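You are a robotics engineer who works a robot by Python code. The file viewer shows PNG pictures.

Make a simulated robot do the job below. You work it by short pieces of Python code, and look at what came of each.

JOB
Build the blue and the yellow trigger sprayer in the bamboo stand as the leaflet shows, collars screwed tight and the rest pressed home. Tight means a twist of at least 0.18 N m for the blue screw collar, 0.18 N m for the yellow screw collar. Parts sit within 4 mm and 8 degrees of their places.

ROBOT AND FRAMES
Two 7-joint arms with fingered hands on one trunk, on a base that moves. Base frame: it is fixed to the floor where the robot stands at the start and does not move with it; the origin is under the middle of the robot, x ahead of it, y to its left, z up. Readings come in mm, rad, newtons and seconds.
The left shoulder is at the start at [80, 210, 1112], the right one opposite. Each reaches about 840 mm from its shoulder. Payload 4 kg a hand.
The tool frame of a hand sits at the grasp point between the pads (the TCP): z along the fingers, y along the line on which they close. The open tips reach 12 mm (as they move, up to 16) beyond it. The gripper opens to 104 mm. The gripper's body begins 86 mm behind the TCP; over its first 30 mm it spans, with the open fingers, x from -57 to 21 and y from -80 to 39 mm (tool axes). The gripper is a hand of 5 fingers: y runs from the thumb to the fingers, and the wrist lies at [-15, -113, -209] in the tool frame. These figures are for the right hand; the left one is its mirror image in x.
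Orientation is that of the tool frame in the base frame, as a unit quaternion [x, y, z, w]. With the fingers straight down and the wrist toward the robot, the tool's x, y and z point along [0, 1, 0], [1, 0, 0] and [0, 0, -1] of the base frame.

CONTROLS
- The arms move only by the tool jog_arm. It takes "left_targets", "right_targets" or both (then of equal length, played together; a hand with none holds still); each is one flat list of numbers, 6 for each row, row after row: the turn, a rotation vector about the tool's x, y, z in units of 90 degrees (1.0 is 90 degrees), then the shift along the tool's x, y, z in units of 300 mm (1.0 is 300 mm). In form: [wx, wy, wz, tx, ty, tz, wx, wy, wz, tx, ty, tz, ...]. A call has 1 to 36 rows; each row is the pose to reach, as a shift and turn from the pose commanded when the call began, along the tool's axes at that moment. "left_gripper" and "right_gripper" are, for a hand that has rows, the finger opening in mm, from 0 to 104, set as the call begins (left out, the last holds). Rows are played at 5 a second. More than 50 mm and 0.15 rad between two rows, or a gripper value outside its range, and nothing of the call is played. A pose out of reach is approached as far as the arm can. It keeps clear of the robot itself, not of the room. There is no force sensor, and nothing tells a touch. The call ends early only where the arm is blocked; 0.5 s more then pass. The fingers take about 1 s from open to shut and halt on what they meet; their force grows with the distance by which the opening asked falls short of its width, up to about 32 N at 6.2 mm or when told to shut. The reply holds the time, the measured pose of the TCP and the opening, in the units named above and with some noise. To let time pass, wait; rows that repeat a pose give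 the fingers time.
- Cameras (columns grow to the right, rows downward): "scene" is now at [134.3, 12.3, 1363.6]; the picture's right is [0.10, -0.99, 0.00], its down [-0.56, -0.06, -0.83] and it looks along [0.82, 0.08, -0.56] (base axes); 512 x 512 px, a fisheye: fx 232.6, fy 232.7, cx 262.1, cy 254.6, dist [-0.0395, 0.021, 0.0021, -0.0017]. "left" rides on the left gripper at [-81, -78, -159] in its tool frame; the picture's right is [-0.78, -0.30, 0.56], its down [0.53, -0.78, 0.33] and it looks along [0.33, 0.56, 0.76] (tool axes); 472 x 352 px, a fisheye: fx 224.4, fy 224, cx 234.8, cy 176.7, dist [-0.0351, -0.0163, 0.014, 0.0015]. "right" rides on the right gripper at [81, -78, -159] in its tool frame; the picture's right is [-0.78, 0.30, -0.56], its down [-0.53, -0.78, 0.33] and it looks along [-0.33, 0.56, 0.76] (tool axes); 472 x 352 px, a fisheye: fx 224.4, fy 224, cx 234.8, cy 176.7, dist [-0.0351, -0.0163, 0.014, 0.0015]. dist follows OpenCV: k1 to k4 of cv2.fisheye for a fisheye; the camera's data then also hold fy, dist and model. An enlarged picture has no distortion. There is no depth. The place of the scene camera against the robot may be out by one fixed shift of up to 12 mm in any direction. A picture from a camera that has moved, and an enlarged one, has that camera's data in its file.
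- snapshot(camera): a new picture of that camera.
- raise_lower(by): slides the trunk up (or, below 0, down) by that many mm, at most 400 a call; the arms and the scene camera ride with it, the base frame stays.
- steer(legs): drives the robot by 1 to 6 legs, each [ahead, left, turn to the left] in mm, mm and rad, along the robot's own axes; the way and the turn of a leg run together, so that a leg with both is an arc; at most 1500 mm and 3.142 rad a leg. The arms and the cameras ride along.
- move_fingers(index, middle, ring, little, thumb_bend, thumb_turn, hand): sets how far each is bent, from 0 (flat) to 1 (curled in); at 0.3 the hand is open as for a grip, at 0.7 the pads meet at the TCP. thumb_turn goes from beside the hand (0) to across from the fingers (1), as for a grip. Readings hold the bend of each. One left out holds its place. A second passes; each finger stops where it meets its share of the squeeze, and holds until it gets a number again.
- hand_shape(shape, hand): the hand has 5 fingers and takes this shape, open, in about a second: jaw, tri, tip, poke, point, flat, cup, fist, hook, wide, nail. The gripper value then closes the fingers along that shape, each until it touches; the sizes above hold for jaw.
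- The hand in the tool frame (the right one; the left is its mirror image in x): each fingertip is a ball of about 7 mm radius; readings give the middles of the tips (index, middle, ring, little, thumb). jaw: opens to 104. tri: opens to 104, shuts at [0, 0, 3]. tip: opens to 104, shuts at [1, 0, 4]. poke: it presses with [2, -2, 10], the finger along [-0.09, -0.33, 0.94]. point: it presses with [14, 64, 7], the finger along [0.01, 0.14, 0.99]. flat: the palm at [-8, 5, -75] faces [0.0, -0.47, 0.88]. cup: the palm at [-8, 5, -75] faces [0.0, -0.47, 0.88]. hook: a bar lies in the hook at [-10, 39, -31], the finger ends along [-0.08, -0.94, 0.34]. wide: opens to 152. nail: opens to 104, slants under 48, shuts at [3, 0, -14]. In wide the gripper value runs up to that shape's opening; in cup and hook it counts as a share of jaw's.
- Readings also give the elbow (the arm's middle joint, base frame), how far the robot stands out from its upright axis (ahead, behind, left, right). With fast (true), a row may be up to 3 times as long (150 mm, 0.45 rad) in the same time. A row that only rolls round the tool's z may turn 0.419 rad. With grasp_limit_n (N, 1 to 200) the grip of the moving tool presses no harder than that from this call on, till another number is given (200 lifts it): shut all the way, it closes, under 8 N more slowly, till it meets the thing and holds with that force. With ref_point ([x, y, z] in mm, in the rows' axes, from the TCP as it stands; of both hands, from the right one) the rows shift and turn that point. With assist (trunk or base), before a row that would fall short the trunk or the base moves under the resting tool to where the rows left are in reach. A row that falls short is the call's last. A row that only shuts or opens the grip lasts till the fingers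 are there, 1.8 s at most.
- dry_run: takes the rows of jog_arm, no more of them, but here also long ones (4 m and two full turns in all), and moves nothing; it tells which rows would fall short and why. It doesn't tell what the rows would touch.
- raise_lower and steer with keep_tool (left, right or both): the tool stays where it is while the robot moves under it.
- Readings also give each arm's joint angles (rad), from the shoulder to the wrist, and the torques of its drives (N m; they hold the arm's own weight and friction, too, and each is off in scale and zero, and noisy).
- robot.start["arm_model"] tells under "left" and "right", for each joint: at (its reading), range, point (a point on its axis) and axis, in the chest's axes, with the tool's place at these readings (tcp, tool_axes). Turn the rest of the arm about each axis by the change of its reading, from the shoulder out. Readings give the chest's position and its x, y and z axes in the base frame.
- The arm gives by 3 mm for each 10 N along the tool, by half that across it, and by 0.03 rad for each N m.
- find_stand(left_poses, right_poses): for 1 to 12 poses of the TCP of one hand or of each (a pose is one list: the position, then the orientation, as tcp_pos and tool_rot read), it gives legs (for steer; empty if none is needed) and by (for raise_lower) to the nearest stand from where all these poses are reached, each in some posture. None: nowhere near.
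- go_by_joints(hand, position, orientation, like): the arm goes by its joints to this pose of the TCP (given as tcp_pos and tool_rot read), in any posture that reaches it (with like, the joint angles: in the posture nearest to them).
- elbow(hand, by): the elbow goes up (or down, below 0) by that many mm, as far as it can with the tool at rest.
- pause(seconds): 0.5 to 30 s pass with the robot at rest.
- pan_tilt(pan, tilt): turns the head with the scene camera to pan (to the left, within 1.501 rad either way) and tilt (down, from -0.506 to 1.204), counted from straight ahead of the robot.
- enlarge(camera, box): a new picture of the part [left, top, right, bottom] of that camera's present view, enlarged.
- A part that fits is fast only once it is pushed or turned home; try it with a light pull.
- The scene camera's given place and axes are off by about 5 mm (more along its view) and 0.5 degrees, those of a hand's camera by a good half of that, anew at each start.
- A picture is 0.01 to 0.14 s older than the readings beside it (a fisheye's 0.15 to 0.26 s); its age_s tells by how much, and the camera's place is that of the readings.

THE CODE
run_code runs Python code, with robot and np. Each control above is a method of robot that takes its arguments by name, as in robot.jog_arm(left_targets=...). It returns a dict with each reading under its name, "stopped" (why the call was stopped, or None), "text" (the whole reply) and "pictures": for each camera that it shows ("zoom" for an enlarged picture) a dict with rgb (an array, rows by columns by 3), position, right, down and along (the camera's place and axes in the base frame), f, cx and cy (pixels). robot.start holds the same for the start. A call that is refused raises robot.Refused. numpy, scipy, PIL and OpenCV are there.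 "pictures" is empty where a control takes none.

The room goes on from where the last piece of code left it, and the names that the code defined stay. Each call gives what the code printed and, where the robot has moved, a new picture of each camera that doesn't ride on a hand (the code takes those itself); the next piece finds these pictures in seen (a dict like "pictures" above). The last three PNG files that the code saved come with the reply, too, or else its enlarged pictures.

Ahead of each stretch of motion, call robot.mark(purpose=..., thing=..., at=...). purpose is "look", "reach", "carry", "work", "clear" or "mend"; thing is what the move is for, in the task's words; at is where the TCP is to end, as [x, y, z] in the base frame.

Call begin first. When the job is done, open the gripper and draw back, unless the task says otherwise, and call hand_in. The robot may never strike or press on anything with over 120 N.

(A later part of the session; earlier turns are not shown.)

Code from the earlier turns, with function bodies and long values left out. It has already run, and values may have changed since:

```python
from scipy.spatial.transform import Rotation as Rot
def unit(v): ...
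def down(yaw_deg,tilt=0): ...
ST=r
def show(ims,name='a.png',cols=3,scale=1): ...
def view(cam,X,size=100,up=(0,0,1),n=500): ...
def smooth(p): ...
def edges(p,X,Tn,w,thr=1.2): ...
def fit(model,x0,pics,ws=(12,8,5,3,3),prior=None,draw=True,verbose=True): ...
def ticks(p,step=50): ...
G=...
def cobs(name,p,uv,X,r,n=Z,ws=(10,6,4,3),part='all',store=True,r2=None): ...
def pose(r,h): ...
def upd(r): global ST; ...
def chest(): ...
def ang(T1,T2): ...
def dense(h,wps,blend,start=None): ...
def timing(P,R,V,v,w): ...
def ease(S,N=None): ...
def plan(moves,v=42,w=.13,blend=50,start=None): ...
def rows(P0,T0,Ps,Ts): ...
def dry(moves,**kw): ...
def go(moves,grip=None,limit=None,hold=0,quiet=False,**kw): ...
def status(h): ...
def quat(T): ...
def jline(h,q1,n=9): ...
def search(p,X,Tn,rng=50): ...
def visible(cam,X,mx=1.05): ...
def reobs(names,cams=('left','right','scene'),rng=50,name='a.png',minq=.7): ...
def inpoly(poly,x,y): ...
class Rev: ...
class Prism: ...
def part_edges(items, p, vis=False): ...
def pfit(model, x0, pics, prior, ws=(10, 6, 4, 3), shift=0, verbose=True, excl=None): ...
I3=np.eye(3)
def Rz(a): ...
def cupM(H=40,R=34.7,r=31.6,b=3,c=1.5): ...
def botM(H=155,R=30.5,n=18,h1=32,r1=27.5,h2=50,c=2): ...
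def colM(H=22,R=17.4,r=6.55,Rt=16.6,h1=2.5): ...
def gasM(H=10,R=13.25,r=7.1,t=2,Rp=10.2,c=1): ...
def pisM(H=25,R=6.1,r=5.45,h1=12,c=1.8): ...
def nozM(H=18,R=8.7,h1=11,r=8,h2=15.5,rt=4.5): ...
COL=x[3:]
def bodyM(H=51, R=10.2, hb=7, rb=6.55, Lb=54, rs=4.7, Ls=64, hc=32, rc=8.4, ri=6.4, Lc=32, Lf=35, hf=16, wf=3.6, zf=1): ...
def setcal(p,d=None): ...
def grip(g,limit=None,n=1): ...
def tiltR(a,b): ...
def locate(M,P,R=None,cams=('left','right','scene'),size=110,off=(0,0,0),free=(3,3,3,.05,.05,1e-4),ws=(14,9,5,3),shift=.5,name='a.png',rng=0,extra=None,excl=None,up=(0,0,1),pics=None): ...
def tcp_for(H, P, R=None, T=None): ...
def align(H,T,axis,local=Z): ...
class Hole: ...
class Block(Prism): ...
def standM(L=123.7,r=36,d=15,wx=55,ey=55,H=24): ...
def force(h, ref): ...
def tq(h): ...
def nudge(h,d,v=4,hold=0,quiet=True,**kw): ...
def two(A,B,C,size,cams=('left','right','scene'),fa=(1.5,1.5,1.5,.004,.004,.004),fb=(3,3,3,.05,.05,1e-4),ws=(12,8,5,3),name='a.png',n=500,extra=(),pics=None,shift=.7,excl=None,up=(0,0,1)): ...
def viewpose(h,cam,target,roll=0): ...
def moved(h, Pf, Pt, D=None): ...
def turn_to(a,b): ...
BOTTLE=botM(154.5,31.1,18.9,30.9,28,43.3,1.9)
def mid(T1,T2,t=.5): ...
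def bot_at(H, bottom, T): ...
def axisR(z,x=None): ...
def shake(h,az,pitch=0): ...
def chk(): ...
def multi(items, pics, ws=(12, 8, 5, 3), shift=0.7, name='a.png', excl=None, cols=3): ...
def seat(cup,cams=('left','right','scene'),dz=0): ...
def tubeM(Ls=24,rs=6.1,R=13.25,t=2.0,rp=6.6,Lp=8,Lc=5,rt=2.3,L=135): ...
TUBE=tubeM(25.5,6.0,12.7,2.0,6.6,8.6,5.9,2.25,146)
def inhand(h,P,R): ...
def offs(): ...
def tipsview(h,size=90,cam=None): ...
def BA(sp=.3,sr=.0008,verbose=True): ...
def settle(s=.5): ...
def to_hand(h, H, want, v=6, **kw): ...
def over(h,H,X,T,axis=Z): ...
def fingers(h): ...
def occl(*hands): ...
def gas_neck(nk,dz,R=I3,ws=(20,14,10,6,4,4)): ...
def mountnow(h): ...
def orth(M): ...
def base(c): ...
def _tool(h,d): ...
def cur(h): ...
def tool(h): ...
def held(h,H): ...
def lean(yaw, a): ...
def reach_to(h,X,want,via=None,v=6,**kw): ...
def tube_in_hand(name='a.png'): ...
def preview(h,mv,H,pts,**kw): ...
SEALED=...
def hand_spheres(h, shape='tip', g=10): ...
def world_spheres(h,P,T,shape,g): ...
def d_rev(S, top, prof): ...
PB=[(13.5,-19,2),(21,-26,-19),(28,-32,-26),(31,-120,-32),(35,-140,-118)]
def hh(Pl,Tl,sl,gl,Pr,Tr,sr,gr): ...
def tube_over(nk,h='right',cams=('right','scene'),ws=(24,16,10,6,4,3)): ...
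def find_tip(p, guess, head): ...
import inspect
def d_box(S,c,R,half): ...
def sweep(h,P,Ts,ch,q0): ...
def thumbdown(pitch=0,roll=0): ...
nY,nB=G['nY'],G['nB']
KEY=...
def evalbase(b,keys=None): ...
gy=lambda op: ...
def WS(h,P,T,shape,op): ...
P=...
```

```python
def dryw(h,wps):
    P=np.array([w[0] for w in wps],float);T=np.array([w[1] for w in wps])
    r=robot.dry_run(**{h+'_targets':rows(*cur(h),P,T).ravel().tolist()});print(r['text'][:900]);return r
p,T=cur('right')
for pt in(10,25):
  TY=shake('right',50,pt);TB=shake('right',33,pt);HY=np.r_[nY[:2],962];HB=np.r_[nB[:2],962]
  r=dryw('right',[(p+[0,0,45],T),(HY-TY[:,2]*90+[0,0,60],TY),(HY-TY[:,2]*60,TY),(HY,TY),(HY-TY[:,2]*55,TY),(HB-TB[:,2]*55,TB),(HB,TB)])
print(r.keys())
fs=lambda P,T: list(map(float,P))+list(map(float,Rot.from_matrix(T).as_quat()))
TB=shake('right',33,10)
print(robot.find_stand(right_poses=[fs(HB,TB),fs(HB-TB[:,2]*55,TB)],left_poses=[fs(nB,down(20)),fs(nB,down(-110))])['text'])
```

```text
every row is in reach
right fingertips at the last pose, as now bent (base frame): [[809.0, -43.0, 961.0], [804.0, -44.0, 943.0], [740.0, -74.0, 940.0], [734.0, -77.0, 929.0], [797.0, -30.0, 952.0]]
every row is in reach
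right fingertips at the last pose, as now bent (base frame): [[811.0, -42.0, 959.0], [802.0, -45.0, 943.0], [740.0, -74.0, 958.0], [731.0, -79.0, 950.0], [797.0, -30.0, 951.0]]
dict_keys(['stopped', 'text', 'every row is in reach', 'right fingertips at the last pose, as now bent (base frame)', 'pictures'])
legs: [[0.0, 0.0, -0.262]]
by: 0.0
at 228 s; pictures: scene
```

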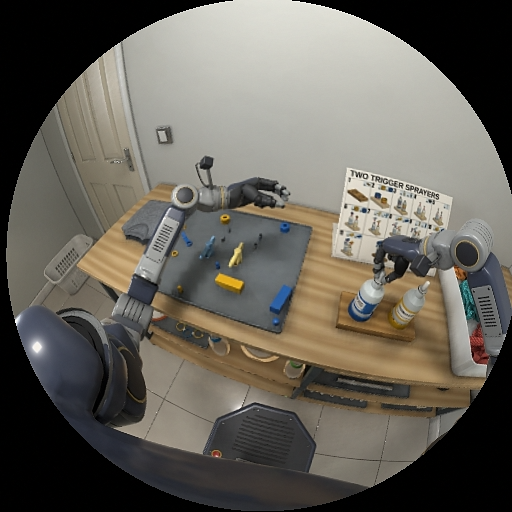

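```python
COLM=colM(*COL)
yc,_=locate(COLM,G['ycol'],I3,size=70,off=(0,0,-10),free=(3,3,.7,1e-4,1e-4,1e-4),ws=(14,9,5,3),excl=occl('left','right'),cams=('scene','right','left'))
for y0,y1 in((15,-115),(25,-125)):
    r=dryw('left',[(yc+[0,0,80],down(y0)),(yc+[0,0,-7],down(y0)),(yc+[-50,-50,150],down(y0)),(nY+[0,0,60],down(y0)),(nY,down(y0)),(nY,down(-50)),(nY,down(y1)),(nY,down(-50)),(nY,down(y0))])
```

```text
loc [1096.44  458.77  885.35] sd [0.62 0.54 0.46] zaxis [ -0.  -0. 100.] xaxis [100.  -0.   0.] inl [118, 140] sh [-0.43  0.78  0.63 -0.66]
left hand would fall short: row 4, 5, 6, 7, 8, 9 (row 4: the arm would meet the other arm; short by 136.0 mm and 0.0 rad; the last pose is in reach with the trunk moved by 150.0 mm; with assist the robot looks for a place from which the rows are in reach)
left fingertips at the last pose, as now bent (base frame): [[821.0, -168.0, 1019.0], [816.0, -151.0, 1019.0], [786.0, -143.0, 1078.0], [782.0, -132.0, 1085.0], [779.0, -170.0, 1020.0]]
left hand would fall short: row 4, 5, 6, 7, 8, 9 (row 4: the arm would meet the other arm; short by 148.0 mm and 0.0 rad; no clear posture reaches the last pose from here; it does with the base 0.0 mm ahead and -100.0 to the left and the trunk moved by 150.0; with assist the robot looks for a place from which the rows are in reach)
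left fingertips at the last pose, as now bent (base frame): [[821.0, -165.0, 1019.0], [814.0, -148.0, 1019.0], [782.0, -145.0, 1078.0], [776.0, -135.0, 1085.0], [780.0, -174.0, 1020.0]]
at 228 s; pictures: scene, a.png
```

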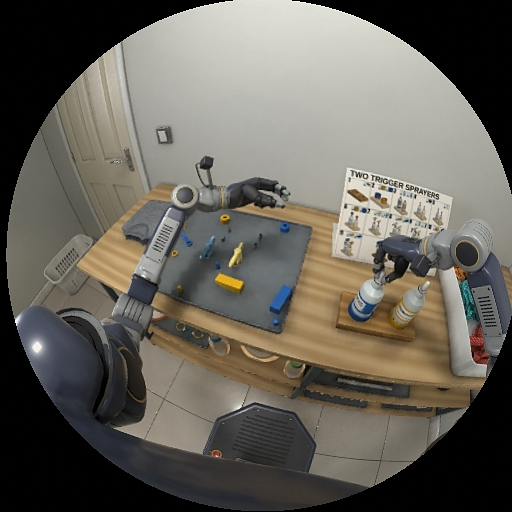

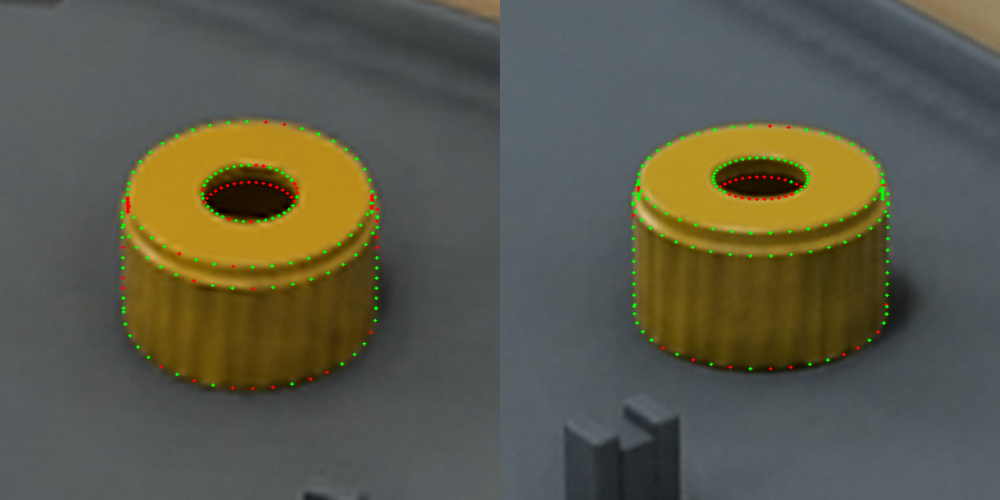

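```python
PBS=PB+[(6.5,0,28)]
def clear(h,mv,shape,op,obs,**kw):
    pl=plan(mv,**kw)[h];out=[]
    for top,prof in obs: out.append([int(d_rev(WS(h,p,t,shape,op),top,prof).min()) for p,t in zip(*pl)])
    for o_ in out: print(o_)
    print('low',[int((lambda S:(S[:,2]-S[:,3]).min())(WS(h,p,t,shape,op))) for p,t in zip(*pl)])
p,T=cur('right');TY=shake('right',50,10);HY=np.r_[nY[:2],964]-TY[:,2]*2
pl_,Tl=cur('left');Tc=down(5)
mv={'right':[(p+[0,0,45],T,22),(np.array([725,-170,1100.]),mid(T,TY,.55)),(HY-TY[:,2]*85+[0,0,25],TY),(HY-TY[:,2]*55,TY,25),(HY-TY[:,2]*14,TY,14)],
    'left':[(np.array([1020,360,1030.]),mid(Tl,Tc,.6)),(yc+[0,0,75],Tc),(yc+[0,0,22],Tc,16)]}
clear('right',mv,'jaw',90,[(nY,PBS),(nB,PBS)],blend=35)
r=dry(mv,blend=35)
```

```text
[77, 84, 82, 79, 70, 53, 40, 34, 33, 34, 34, 36, 40, 48, 50, 53, 42, 30, 22, 17, 15]
[37, 40, 40, 38, 45, 57, 73, 92, 111, 126, 139, 149, 146, 143, 142, 139, 124, 107, 94, 81, 74]
low [1041, 1063, 1074, 1073, 1072, 1072, 1072, 1073, 1073, 1068, 1060, 1045, 1024, 1004, 983, 959, 937, 927, 923, 920, 919]
21 rows: every row is in reach
left fingertips at the last pose, as now bent (base frame): [[1118.0, 452.0, 903.0], [1116.0, 470.0, 903.0], [1088.0, 483.0, 962.0], [1085.0, 495.0, 969.0], [1076.0, 457.0, 904.0]]
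right fingertips at the last pose, as now bent (base frame): [[795.0, -176.0, 966.0], [790.0, -178.0, 949.0], [738.0, -225.0, 946.0], [733.0, -230.0, 935.0], [779.0, -167.0, 958.0]]
at 228 s; pictures: scene
```

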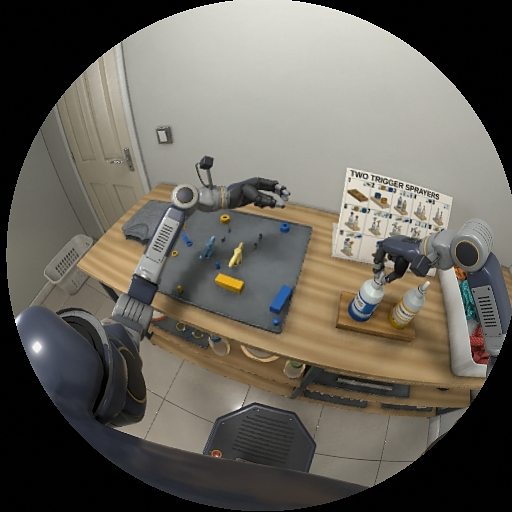

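```python
robot.mark(purpose='clear',thing='dip tube for the blue bottle',at=[float(x) for x in p+[0,0,45]])
upd(robot.hand_shape(shape='jaw',hand='right'))
p,T=cur('right')
mv['right'][0]=(p+[0,0,45],T,22);mv['right'][-1]=(HY,TY,14)
robot.mark(purpose='reach',thing='yellow screw collar',at=[float(x) for x in yc+[0,0,-7]])
go(mv,blend=35,grip={'right':88,'left':54},limit=200);settle()
yc,_=locate(COLM,yc,I3,size=70,off=(0,0,-10),free=(2,2,.7,1e-4,1e-4,1e-4),ws=(14,9,5,3),excl=occl('left','right'),cams=('scene','left'))
inhand('left',yc,I3)
bY,RY=locate(SEALED,nY,I3,size=200,off=(0,0,-50),free=(2,2,1,.01,.01,1e-4),ws=(8,5,3),excl=occl('left','right'),cams=('scene','right'),name='b.png')
inhand('right',bY+RY[:,2]*(964-bY[2]),RY);print(ST['right_elbow'] if 'right_elbow' in ST else [k for k in ST],ST['right_joint angles'])
```

```text
right t 234.6 rows 22 at [ 794.89 -165.18  966.49] err [-0.34 -0.17  2.14] rot [-5.26  2.15 -1.02] open 87.0
left t 234.6 rows 22 at [1096.07  460.15  908.45] err [-0.37  1.38  1.09] rot [ 0.33 -7.29  7.22] open 53.4
loc [1094.11  458.5   885.41] sd [0.39 0.35 0.3 ] zaxis [  0.  -0. 100.] xaxis [100.   0.  -0.] inl [81, 168] sh [ 0.2  -0.57 -0.41  0.5 ]
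 in hand [-1.48 -2.1  22.8 ] z [  -0.03    0.69 -100.  ] x [-9.44 99.55  0.69]
loc [ 797.08 -164.4  1026.66] sd [0.43 0.4  0.38] zaxis [  0.62  -0.07 100.  ] xaxis [100.     0.    -0.62] inl [180, 188] sh [-0.21  0.87  0.74 -0.68]
 in hand [-2.1   0.77  2.29] z [ 98.44   0.69 -17.56] x [10.78 76.53 63.46]
[390.6, -35.9, 890.3] [1.463, -0.122, -0.677, 1.936, 1.203, -1.145, 0.257]
at 235 s; pictures: scene, a.png, b.png
```

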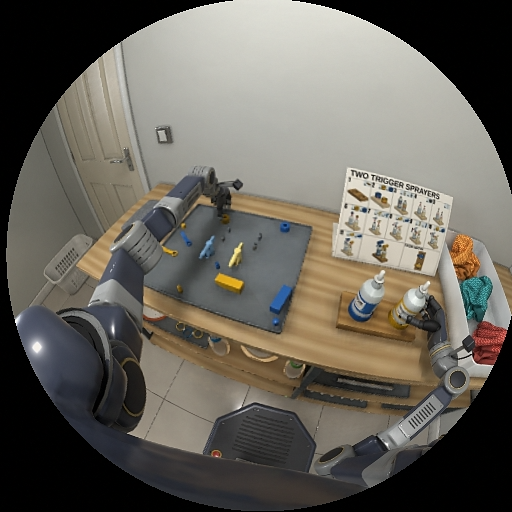

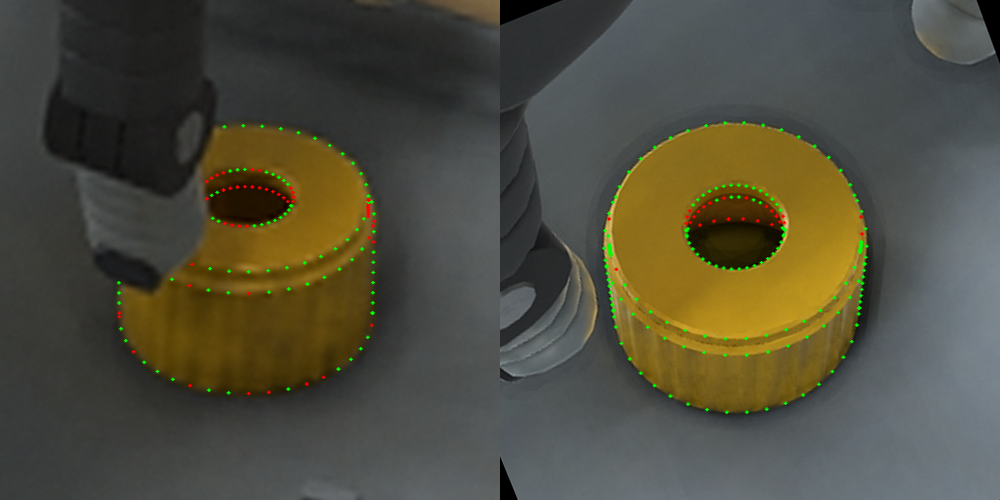

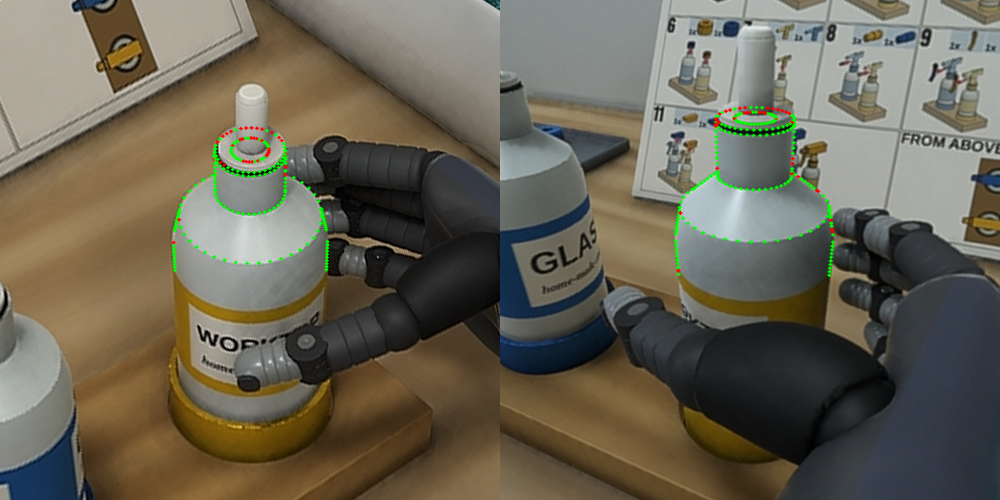

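```python
p,T=cur('right');pl_,Tl=cur('left');pt_,Tt_=tool('left')
d=yc-(pt_+Tt_@np.array([0,0.8,-7.5]))
Tc=down(5)
go({'right':[(p+TY[:,2]*7+TY[:,1]*.8+[0,0,-1],TY,3)],'left':[(pl_+d+[0,0,12],Tc,10),(pl_+d,Tc,6)]},blend=5)
grip({'left':0,'right':0},limit=12)
P,R=locate(COLM,yc,I3,size=70,off=(0,0,-10),free=(2,2,.7,.02,.02,1e-4),ws=(14,9,5,3),excl=occl('left','right'),cams=('scene','left'))
HL=inhand('left',P,R)
bY,RY=locate(SEALED,nY,I3,size=200,off=(0,0,-50),free=(2,2,1,.02,.02,1e-4),ws=(8,5,3),excl=occl('left','right'),cams=('scene','right'),name='b.png')
```

```text
right t 236.4 rows 5 at [ 799.56 -158.41  963.99] err [-0.38  2.12 -0.27] rot [4.83 0.09 1.57] open 87.0
left t 236.4 rows 5 at [1095.15  458.37  878.67] err [ 1.78 -0.06  0.77] rot [-2.13  3.39 -3.95] open 53.4
left t 238.7 open 26.6 tips [[-9.6, 20.2, 4.4], [8.6, 20.2, 4.3], [25.2, -6.9, -64.0], [35.5, -7.2, -69.7], [-0.2, -21.6, 2.9]] at [1096.4, 459.7, 878.0]
right t 238.7 open 52.0 tips [[6.4, 31.1, 4.4], [-10.6, 32.2, 4.5], [-28.3, 33.5, 0.2], [-43.0, 30.2, -11.8], [-1.0, -37.3, 3.0]] at [799.7, -159.2, 963.8]
loc [1095.4   458.78  885.6 ] sd [0.43 0.37 0.36] zaxis [ 1.64 -1.03 99.98] xaxis [99.99  0.01 -1.64] inl [60, 119] sh [ 0.07  0.2   0.04 -0.32]
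 in hand [ 0.17  0.09 -6.53] z [ -1.29   1.25 -99.98] x [-8.34 99.64  1.35]
loc [ 793.52 -162.15 1027.56] sd [0.42 0.4  0.37] zaxis [  0.    -0.27 100.  ] xaxis [100.   0.  -0.] inl [178, 185] sh [ 0.21  0.75  0.27 -0.89]
at 239 s; pictures: scene, a.png, b.png
```

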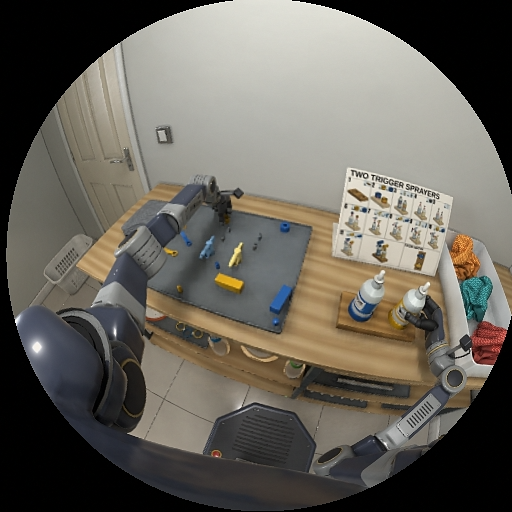

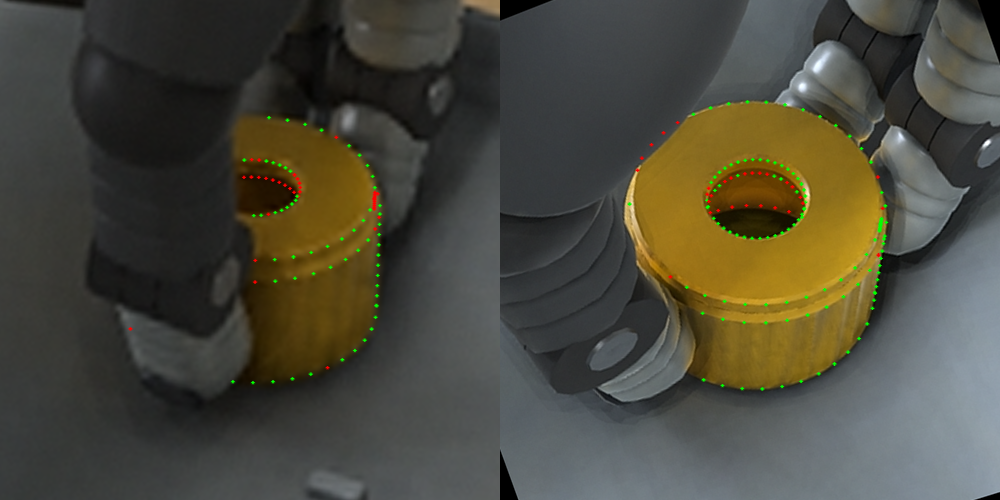

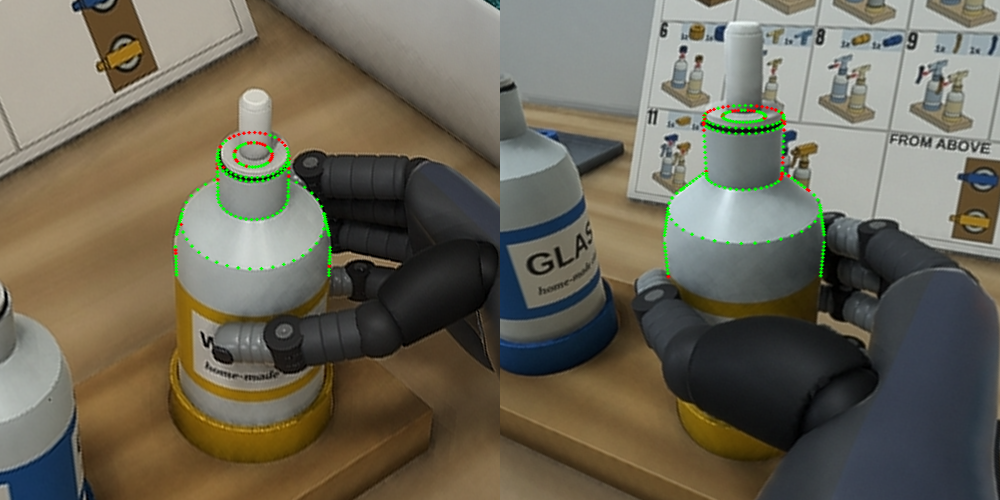

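```python
nk=bY;p,T=cur('left')
Tn=down(12);Pn,Tn=over('left',HL,nk+[0,0,54],Tn)
mv={'left':[(p+[-5,-5,60],T,25),(np.array([930,130,1110.]),T),(Pn+[4,12,22],Tn),(Pn,Tn,12)]}
clear('left',mv,'tri',28,[(nk,PBS),(nB,PBS)],blend=40)
P0=nk+[0,0,2]
r=dryw('left',[w[:2] for w in mv['left']]+[(P0,down(a)) for a in(12,-30,-70,-100,-110,-120,-70,-30,12,20,28)])
```

```text
[526, 527, 521, 493, 462, 434, 407, 380, 353, 328, 307, 289, 268, 244, 209, 171, 132, 94, 59, 35, 25, 17, 14]
[414, 415, 410, 384, 356, 330, 302, 276, 254, 236, 223, 211, 180, 142, 105, 70, 46, 42, 61, 80, 85, 83, 82]
low [879, 903, 926, 947, 965, 982, 999, 1016, 1034, 1051, 1068, 1085, 1096, 1096, 1095, 1093, 1091, 1090, 1088, 1086, 1078, 1068, 1063]
every row is in reach
left fingertips at the last pose, as now bent (base frame): [[816.0, -162.0, 1022.0], [807.0, -146.0, 1022.0], [776.0, -145.0, 1090.0], [770.0, -135.0, 1095.0], [774.0, -173.0, 1023.0]]
at 239 s; pictures: scene
```

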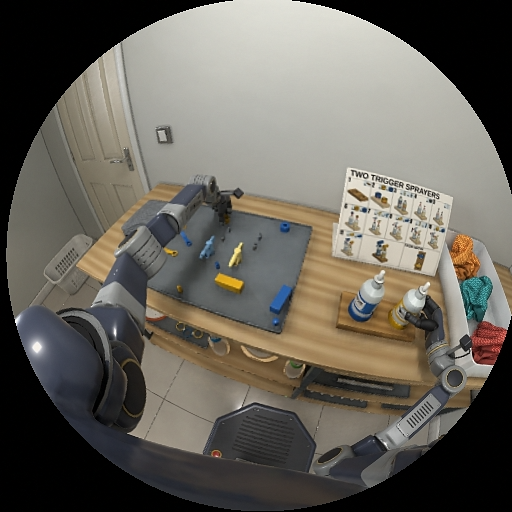

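```python
robot.mark(purpose='carry',thing='yellow screw collar',at=[float(x) for x in Pn-[0,0,42]])
go(mv,blend=40);settle()
# bottle top with seal, flange and stem as one model
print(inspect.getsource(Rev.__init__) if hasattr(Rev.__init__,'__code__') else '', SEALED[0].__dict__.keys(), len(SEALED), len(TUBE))
P,R=held('left',HL)
pics=[view(c,nk+[0,0,25],100) for c in('left','right','scene')]
o=multi([(SEALED,nk,I3,(1.5,1.5,1,.02,.02,1e-4)),(TUBE,nk+[0,0,1.8],I3,(1.5,1.5,1,.02,.02,1e-4)),(COLM,P,R,(2,2,2,.03,.03,1e-4))],pics,ws=(16,10,6,4,3),shift=.6,excl=occl('left','right'))
```

```text
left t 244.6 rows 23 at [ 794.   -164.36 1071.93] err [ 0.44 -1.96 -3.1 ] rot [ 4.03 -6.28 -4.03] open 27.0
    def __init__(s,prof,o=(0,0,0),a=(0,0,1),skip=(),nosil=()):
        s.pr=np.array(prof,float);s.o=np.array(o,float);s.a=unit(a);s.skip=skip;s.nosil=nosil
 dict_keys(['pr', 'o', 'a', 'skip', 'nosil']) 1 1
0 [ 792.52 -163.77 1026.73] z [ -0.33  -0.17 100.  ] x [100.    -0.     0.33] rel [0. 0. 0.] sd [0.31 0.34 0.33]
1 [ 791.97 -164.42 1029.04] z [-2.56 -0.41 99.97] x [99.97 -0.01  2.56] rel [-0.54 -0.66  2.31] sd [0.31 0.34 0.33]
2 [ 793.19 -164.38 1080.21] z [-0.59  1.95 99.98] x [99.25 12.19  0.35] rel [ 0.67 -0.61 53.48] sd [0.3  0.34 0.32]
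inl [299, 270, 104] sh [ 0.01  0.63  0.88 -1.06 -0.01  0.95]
at 245 s; pictures: scene, a.png
```

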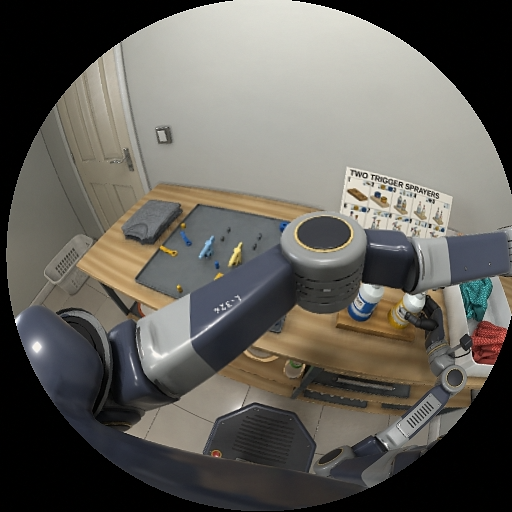

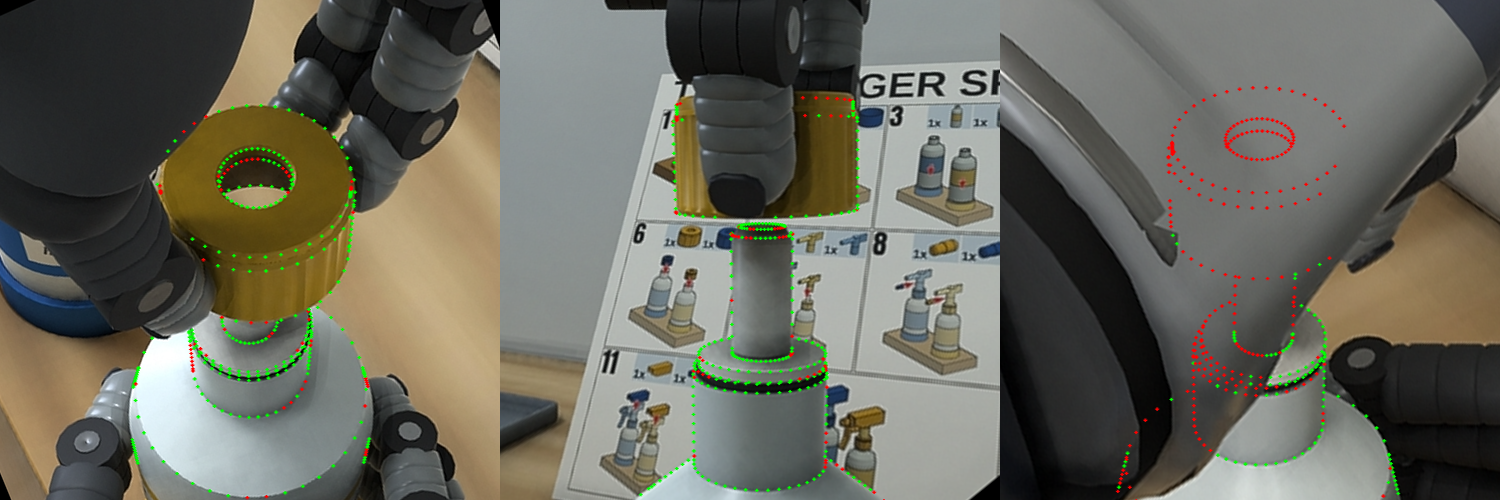

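```python
print(SEALED[0].pr.tolist(),SEALED[0].skip,SEALED[0].nosil,TUBE[0].pr.tolist(),BOTTLE[0].pr.tolist())
tp=TUBE[0].pr
STEM=Rev([(0,1.8),(12.7,1.8),(12.7,3.8),(6,3.8),(6,24.6),(4.6,27.2),(0,27.2)])
TOP=SEALED+[STEM]
def col_over(nk,Rb=I3,guess=None,size=100,ws=(16,10,6,4,3),cams=('left','right'),cen=20):
    P,R=guess or held('left',HL)
    pics=[view(c,nk+[0,0,cen],size) for c in cams]+[view('right',nk+[0,0,-45],170)]
    o=multi([(TOP,nk,Rb,(1.5,1.5,1,.02,.02,1e-4)),(COLM,P,R,(2,2,2,.03,.03,1e-4))],pics,ws=ws,shift=.6,excl=occl('left','right'))
    H=inhand('left',*o[1]);print('collar in bottle frame',o[0][1].T@(o[1][0]-o[0][0]),'axis',o[0][1].T@o[1][1][:,2]*100);return o,H
o,H=col_over(nk)
```

```text
[[0.0, -60.0], [30.6, -60.0], [30.6, -43.3], [28.0, -30.9], [13.5, -18.9], [13.5, 0.0], [13.25, 0.0], [13.25, 1.7], [7.12, 1.7], [7.12, -8.0], [0.0, -8.0]] (1, 2, 6, 9) (8,) [[0.0, -146.0], [2.25, -146.0], [2.25, -14.5], [2.85, -14.5], [6.6, -8.6], [6.6, 0.0], [12.7, 0.0], [12.7, 2.0], [6.0, 2.0], [6.0, 26.0], [4.5, 27.5], [0.0, 27.5]] [[0.0, -154.5], [29.200000000000003, -154.5], [31.1, -152.6], [31.1, -43.3], [28.0, -30.9], [13.5, -18.9], [13.5, 0.0], [10.4, 0.0], [10.4, -18.9], [0.0, -18.9]]
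0 [ 791.61 -164.93 1028.01] z [-1.28 -0.66 99.99] x [99.99 -0.    1.28] rel [0. 0. 0.] sd [0.25 0.32 0.29]
1 [ 792.44 -165.24 1080.8 ] z [-0.14  2.53 99.97] x [99.26 12.18 -0.17] rel [ 0.83 -0.32 52.79] sd [0.26 0.33 0.31]
inl [257, 256, 292] sh [ 0.03  0.01  0.31 -0.33  0.29 -0.37]
 in hand [-0.65 -1.36 -8.92] z [  1.54   2.24 -99.96] x [-8.34 99.63  2.11]
collar in bottle frame [ 1.51  0.03 52.77] axis [ 1.14  3.19 99.94]
at 245 s; pictures: a.png
```

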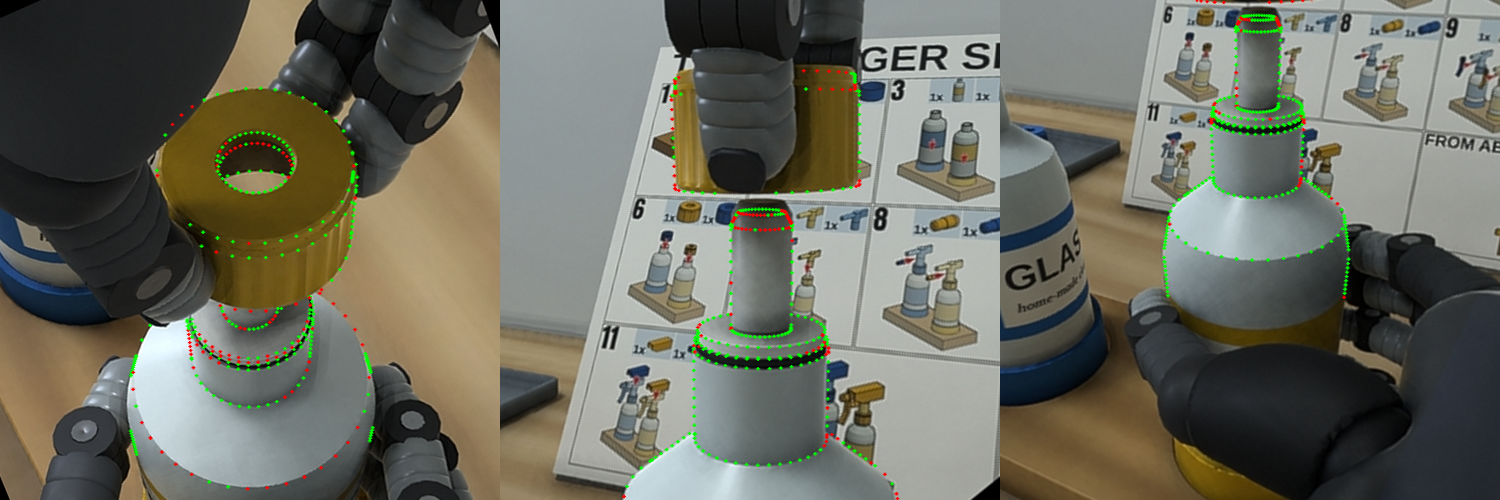

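```python
STEM=Rev([(0,1.8),(12.7,1.8),(12.7,3.8),(6,3.8),(6,27.8),(4.5,29.3),(0,29.3)]);TOP=SEALED+[STEM]
nk,Rb=o[0];Pc,Rc=o[1];axb=unit(np.array([-.018,-.004,1]))
Pn,Tn=moved('left',Pc,nk+axb*34,turn_to(Rc[:,2],axb))
go({'left':[(Pn+[0,0,8],Tn,6),(Pn,Tn,5)]},blend=4);settle()
HL=H;o,H=col_over(nk,Rb)
```

```text
left t 246.3 rows 5 at [ 790.37 -163.   1053.51] err [-2.15  0.94  0.35] rot [-0.46  5.37  9.75] open 27.0
0 [ 791.54 -164.67 1028.12] z [ -0.73  -0.54 100.  ] x [100.    -0.     0.73] rel [0. 0. 0.] sd [0.31 0.33 0.3 ]
1 [ 789.64 -164.43 1061.9 ] z [-1.48 -0.25 99.99] x [99.12 13.17  1.5 ] rel [-1.9   0.24 33.78] sd [0.31 0.33 0.31]
inl [240, 172, 242] sh [-0.78 -0.14  0.47 -0.23  0.47 -0.26]
 in hand [-1.16 -0.72 -8.45] z [  1.76   1.99 -99.96] x [-8.33 99.64  1.84]
collar in bottle frame [-1.65  0.42 33.79] axis [ -0.75   0.29 100.  ]
at 247 s; pictures: scene, a.png
```

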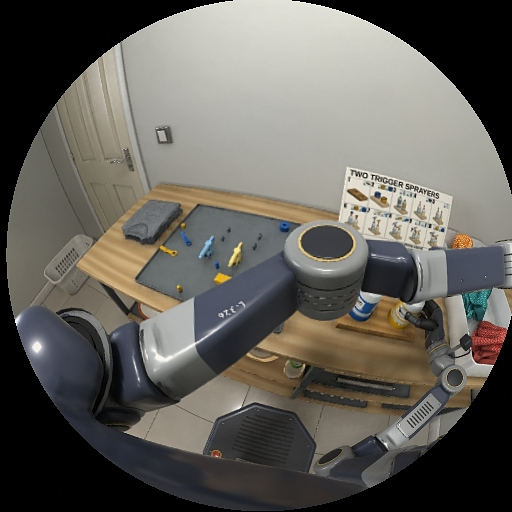

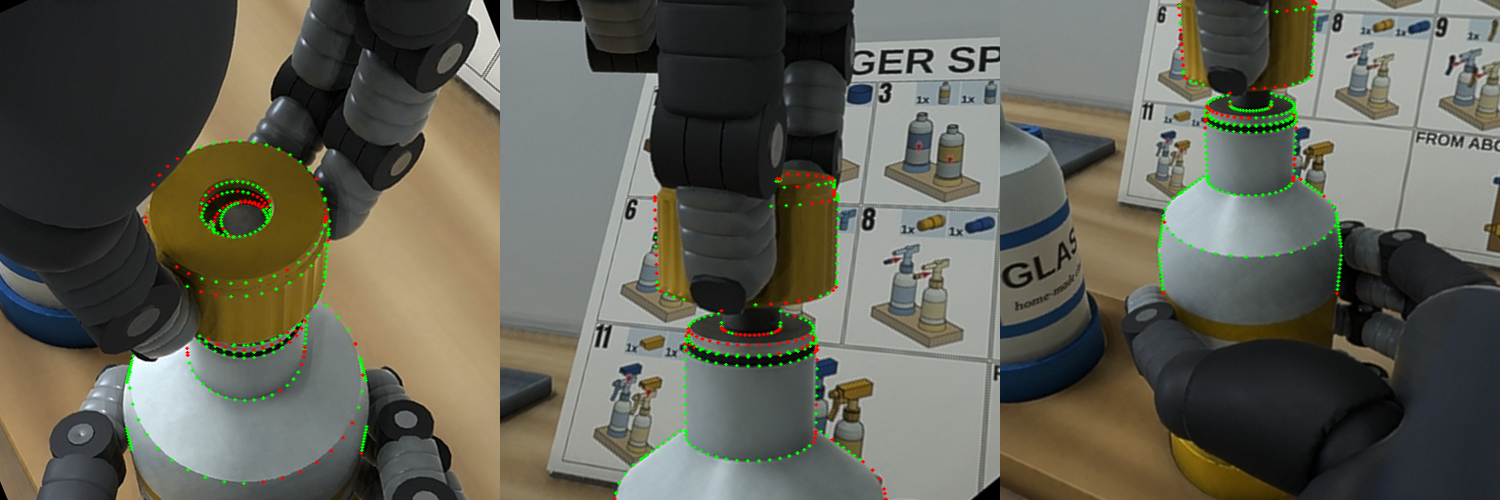

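```python
nk,Rb=o[0];Pc,Rc=o[1];HL=H
p,T=cur('left');t0=tq('left');tr0=tq('right')
d=nk+Rb[:,2]*13-Pc
go({'left':[(p+[1.7,-.4,-2],T,3),(p+d,T,5)]},blend=2);settle();print(force('left',t0))
o,H=col_over(nk,Rb,cen=8,size=80)
```

```text
left t 248.5 rows 6 at [ 793.39 -164.63 1031.96] err [ 1.22 -1.38 -0.76] rot [ 0.27  1.1  -2.  ] open 26.8
[-0.38  0.33 -0.71]
0 [ 792.75 -164.67 1027.48] z [ -0.44  -0.46 100.  ] x [100.     0.     0.44] rel [0. 0. 0.] sd [0.33 0.33 0.3 ]
1 [ 792.34 -164.46 1041.55] z [ -0.36   0.1  100.  ] x [99.15 12.98  0.34] rel [-0.41  0.21 14.07] sd [0.31 0.32 0.31]
inl [189, 89, 142] sh [-0.07  0.48  0.04 -0.29  0.03 -0.44]
 in hand [ 0.15 -1.1  -9.61] z [  1.91   2.95 -99.94] x [-8.35 99.61  2.79]
collar in bottle frame [-0.34  0.27 14.07] axis [  0.08   0.56 100.  ]
at 249 s; pictures: scene, a.png
```

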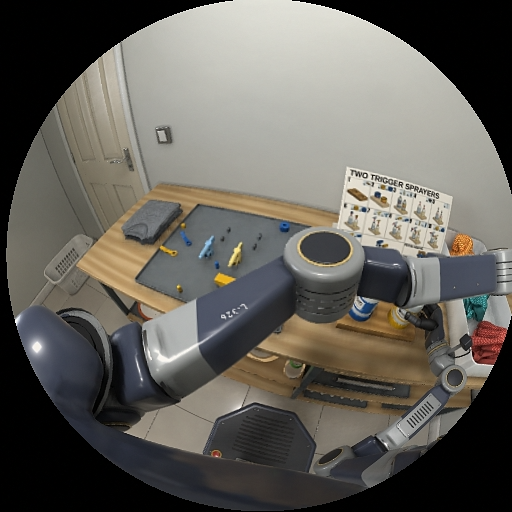

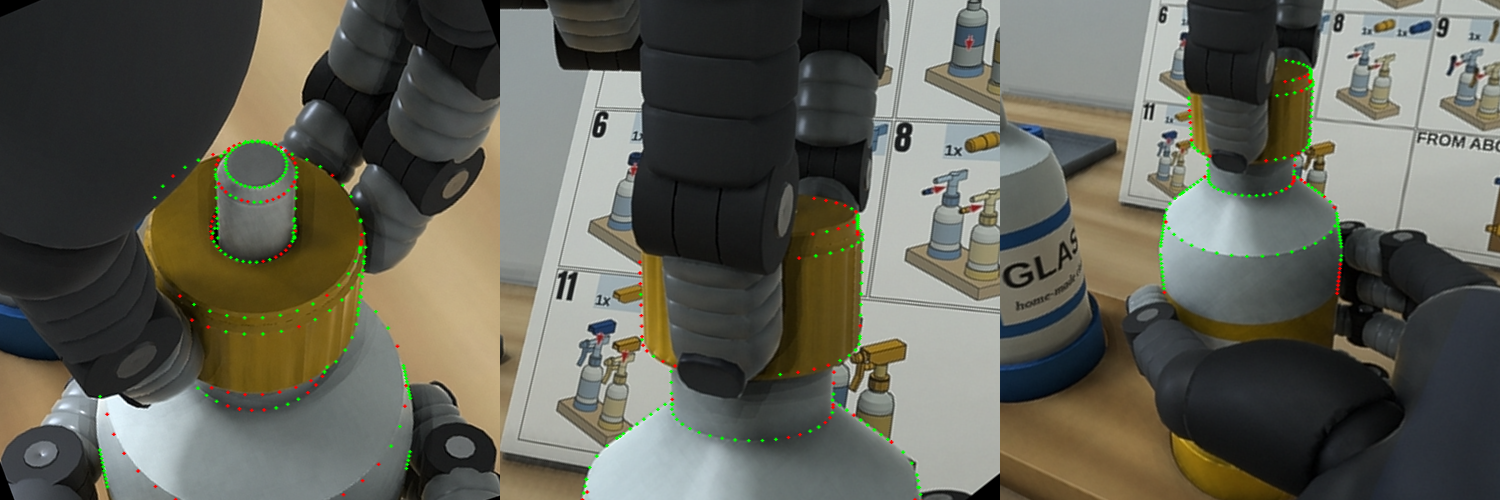

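```python
nk,Rb=o[0];HL=H
nudge('left',[0,0,-6.5],v=3);settle();print(force('left',t0))
o,H=col_over(nk,Rb,cen=4,size=70,ws=(20,14,9,6,4,3))
```

```text
left moved [-0.22  0.57  0.08] dF [-0.17  1.18  9.25] t 249.8
[-1.16  2.39  9.44]
0 [ 793.12 -164.56 1027.46] z [ -0.09  -0.06 100.  ] x [100.     0.     0.09] rel [0. 0. 0.] sd [0.32 0.33 0.3 ]
1 [ 792.78 -164.49 1041.73] z [-0.82 -0.63 99.99] x [99.15 12.96  0.9 ] rel [-0.33  0.07 14.27] sd [0.3  0.32 0.3 ]
inl [186, 94, 143] sh [-0.35  0.03  0.23 -0.06  0.22 -0.18]
 in hand [-0.39 -0.65 -9.82] z [  0.88   2.73 -99.96] x [-8.35 99.62  2.65]
collar in bottle frame [-0.32  0.08 14.27] axis [ -0.73  -0.57 100.  ]
at 250 s; pictures: scene, a.png
```

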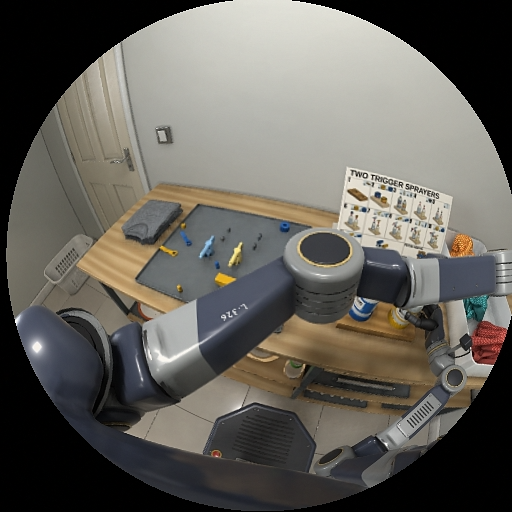

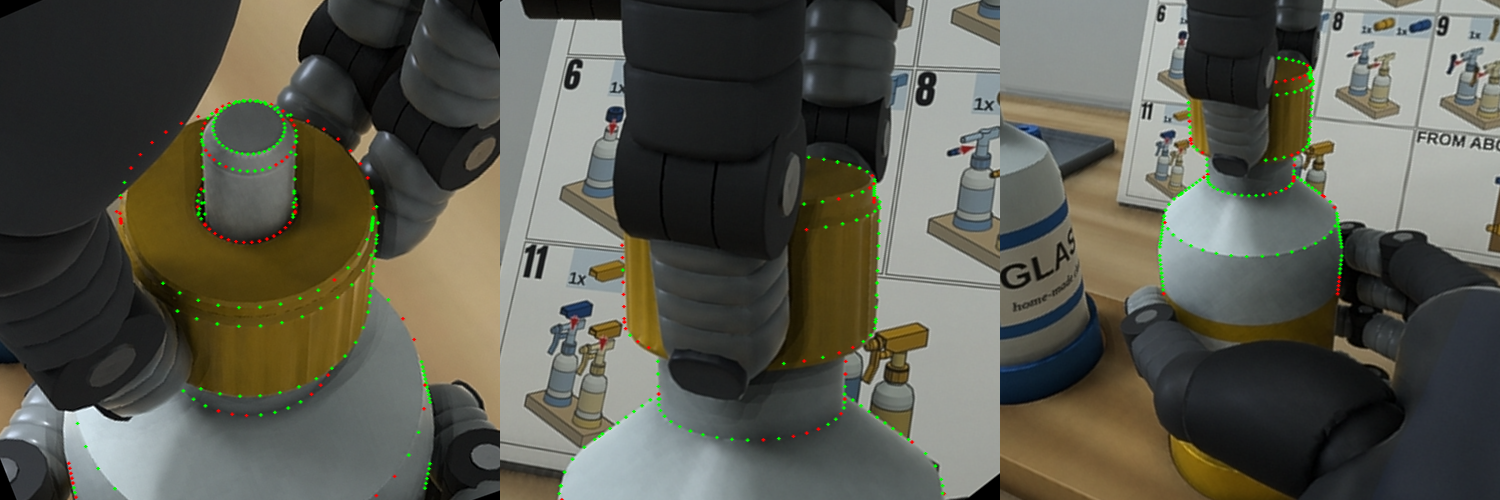

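```python
nk,Rb=o[0];HL=H;Pc=o[1][0]
def yaw_of(T): return np.degrees(np.arctan2(T[1,1],T[0,1]))
def twist_wps(h,C,axis,ang,dz=0,step=6):
    p,T=cur(h);n=max(1,int(abs(ang)/step));w=[]
    for k in range(1,n+1):
        D=Rot.from_rotvec(unit(axis)*np.radians(ang)*k/n).as_matrix();w.append((C+D@(p-C)+unit(axis)*dz*k/n,D@T))
    return w
def bot_view(name='b.png'):
    show([view('right',nk+[0,0,-40],170)['rgb'],view('left',nk+[0,0,-10],120)['rgb']],name,2)
robot.mark(purpose='work',thing='yellow screw collar',at=[float(x) for x in cur('left')[0]])
p,T=cur('left');pt_,_=tool('left');C=Pc+(p-pt_)
print(yaw_of(T),tq('left'),tq('right'))
go({'left':twist_wps('left',C,Rb[:,2],-124,dz=0.5)},blend=0.01,w=.14);settle()
print(yaw_of(cur('left')[1]),tq('left'),tq('right'))
o,H=col_over(nk,Rb,cen=4,size=70,ws=(20,14,9,6,4,3),cams=('left','right','scene'))
```

```text
12.218480617911428 [ 0.07 13.64  1.16  0.35 -0.07  0.34  0.07] [-0.75  2.11 -0.59  6.6   1.32  0.01  0.1 ]
left t 254.0 rows 17 at [ 793.46 -164.47 1029.77] err [ 0.55  1.14 -2.69] rot [2.21 0.3  0.55] open 27.2
-111.78427568823945 [-0.18 15.89  1.23  2.52  0.1   0.52 -0.1 ] [-1.14  1.98 -1.04  7.02  1.35 -0.15  0.11]
0 [ 792.63 -164.84 1027.17] z [ 0.25 -1.12 99.99] x [100.     0.    -0.25] rel [0. 0. 0.] sd [0.23 0.28 0.25]
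1 [ 792.63 -164.57 1040.11] z [ -0.75  -0.36 100.  ] x [-44.7  -89.45  -0.65] rel [ 0.01  0.27 12.94] sd [0.23 0.27 0.26]
inl [191, 148, 165, 201] sh [-0.98  1.3   0.99 -0.54 -0.28  1.2   0.94 -0.6 ]
 in hand [ -0.52   0.71 -10.26] z [  0.66   3.87 -99.92] x [-8.36 99.58  3.8 ]
collar in bottle frame [-0.03  0.41 12.94] axis [-1.    0.76 99.99]
at 255 s; pictures: scene, a.png
```

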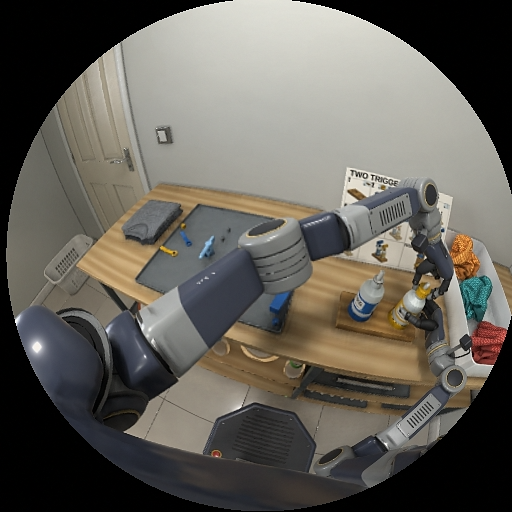

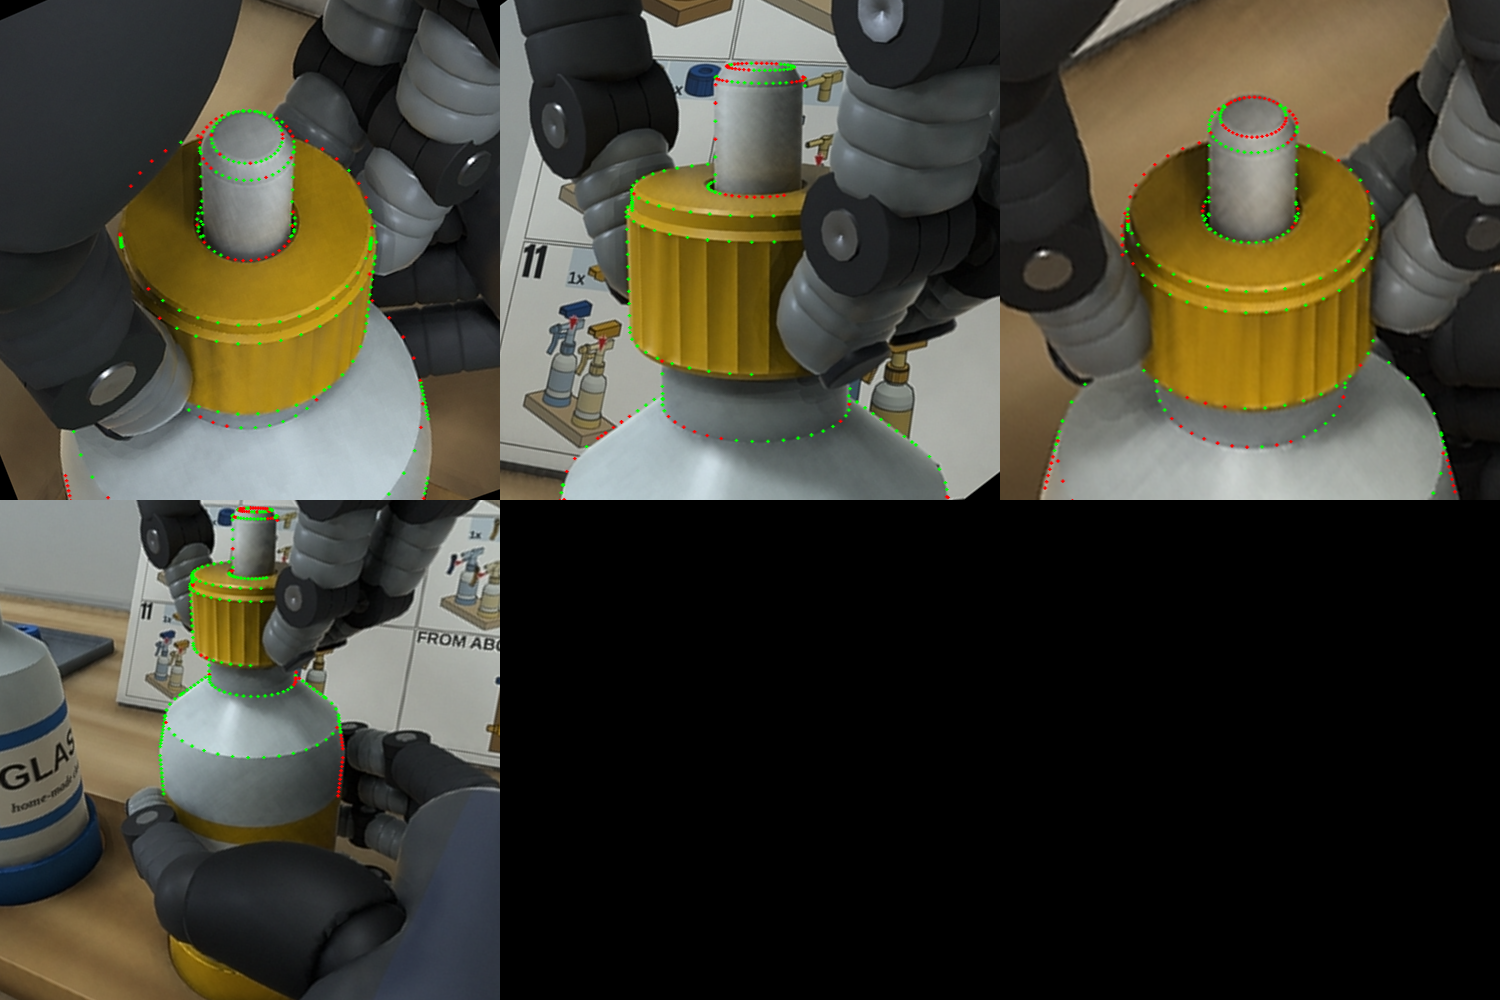

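```python
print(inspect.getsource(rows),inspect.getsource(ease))
def rollback(h,top,axis,yaw,op=46,per=.33,pre=1,depth=-7.5):
    p,T=cur(h);pt_,Tt_=tool(h);y0=yaw_of(T)
    T0=turn_to(T[:,2],-axis)@T;P0=top-T0@np.array([0,0.3,depth])+(p-pt_)
    ang=np.radians(yaw-y0);n=int(np.ceil(abs(ang)/per))+2
    w=np.r_[.4,.8,np.ones(n-4),.75,.35];s=np.cumsum(w)/w.sum()
    Ts=[T0]*pre+[T0@Rot.from_rotvec([0,0,-ang*k]).as_matrix() for k in s]
    a={h+'_targets':rows(p,T,np.array([P0]*len(Ts)),np.array(Ts)).ravel().tolist(),h+'_gripper':float(op)}
    r=upd(robot.jog_arm(**a));print('back',r.get('stopped'),ST['t'],'yaw',yaw_of(cur(h)[1]),'err',cur(h)[0]-P0)
def turn_on(h,top,axis,ang,dz):
    p,T=cur(h);pt_,_=tool(h)
    go({h:twist_wps(h,top+(p-pt_),axis,ang,dz=dz)},blend=0.01,w=.145)
nk,Rb=o[0];Pc=o[1][0];axb=unit(np.array([-.008,-.005,1]))
grip({'left':46})
rollback('left',Pc,axb,16,pre=1)
grip({'left':0},limit=12)
o,H=col_over(nk,Rb,guess=(Pc,Rb),cen=4,size=70,ws=(20,14,9,6,4,3))
```

```text
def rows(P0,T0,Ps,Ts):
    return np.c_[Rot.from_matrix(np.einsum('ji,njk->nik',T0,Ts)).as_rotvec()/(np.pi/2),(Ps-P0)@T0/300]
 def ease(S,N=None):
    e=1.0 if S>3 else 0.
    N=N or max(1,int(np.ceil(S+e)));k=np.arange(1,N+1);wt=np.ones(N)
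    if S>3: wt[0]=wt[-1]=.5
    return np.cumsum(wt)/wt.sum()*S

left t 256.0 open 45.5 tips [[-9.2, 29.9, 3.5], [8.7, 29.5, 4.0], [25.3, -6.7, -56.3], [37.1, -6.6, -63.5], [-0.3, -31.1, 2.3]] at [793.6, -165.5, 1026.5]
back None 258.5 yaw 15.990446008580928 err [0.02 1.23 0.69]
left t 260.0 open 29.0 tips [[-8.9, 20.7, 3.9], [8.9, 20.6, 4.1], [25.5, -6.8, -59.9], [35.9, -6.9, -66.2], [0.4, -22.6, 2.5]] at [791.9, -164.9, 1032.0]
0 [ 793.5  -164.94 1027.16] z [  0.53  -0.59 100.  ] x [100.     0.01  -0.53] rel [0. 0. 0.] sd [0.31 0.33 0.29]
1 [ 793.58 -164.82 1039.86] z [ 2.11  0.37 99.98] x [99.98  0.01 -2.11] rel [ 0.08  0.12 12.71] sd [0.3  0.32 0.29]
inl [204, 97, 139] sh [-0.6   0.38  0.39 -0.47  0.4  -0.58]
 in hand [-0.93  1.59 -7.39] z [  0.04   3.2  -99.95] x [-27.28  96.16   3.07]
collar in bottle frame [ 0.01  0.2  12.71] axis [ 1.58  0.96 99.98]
at 260 s; pictures: scene, a.png
```

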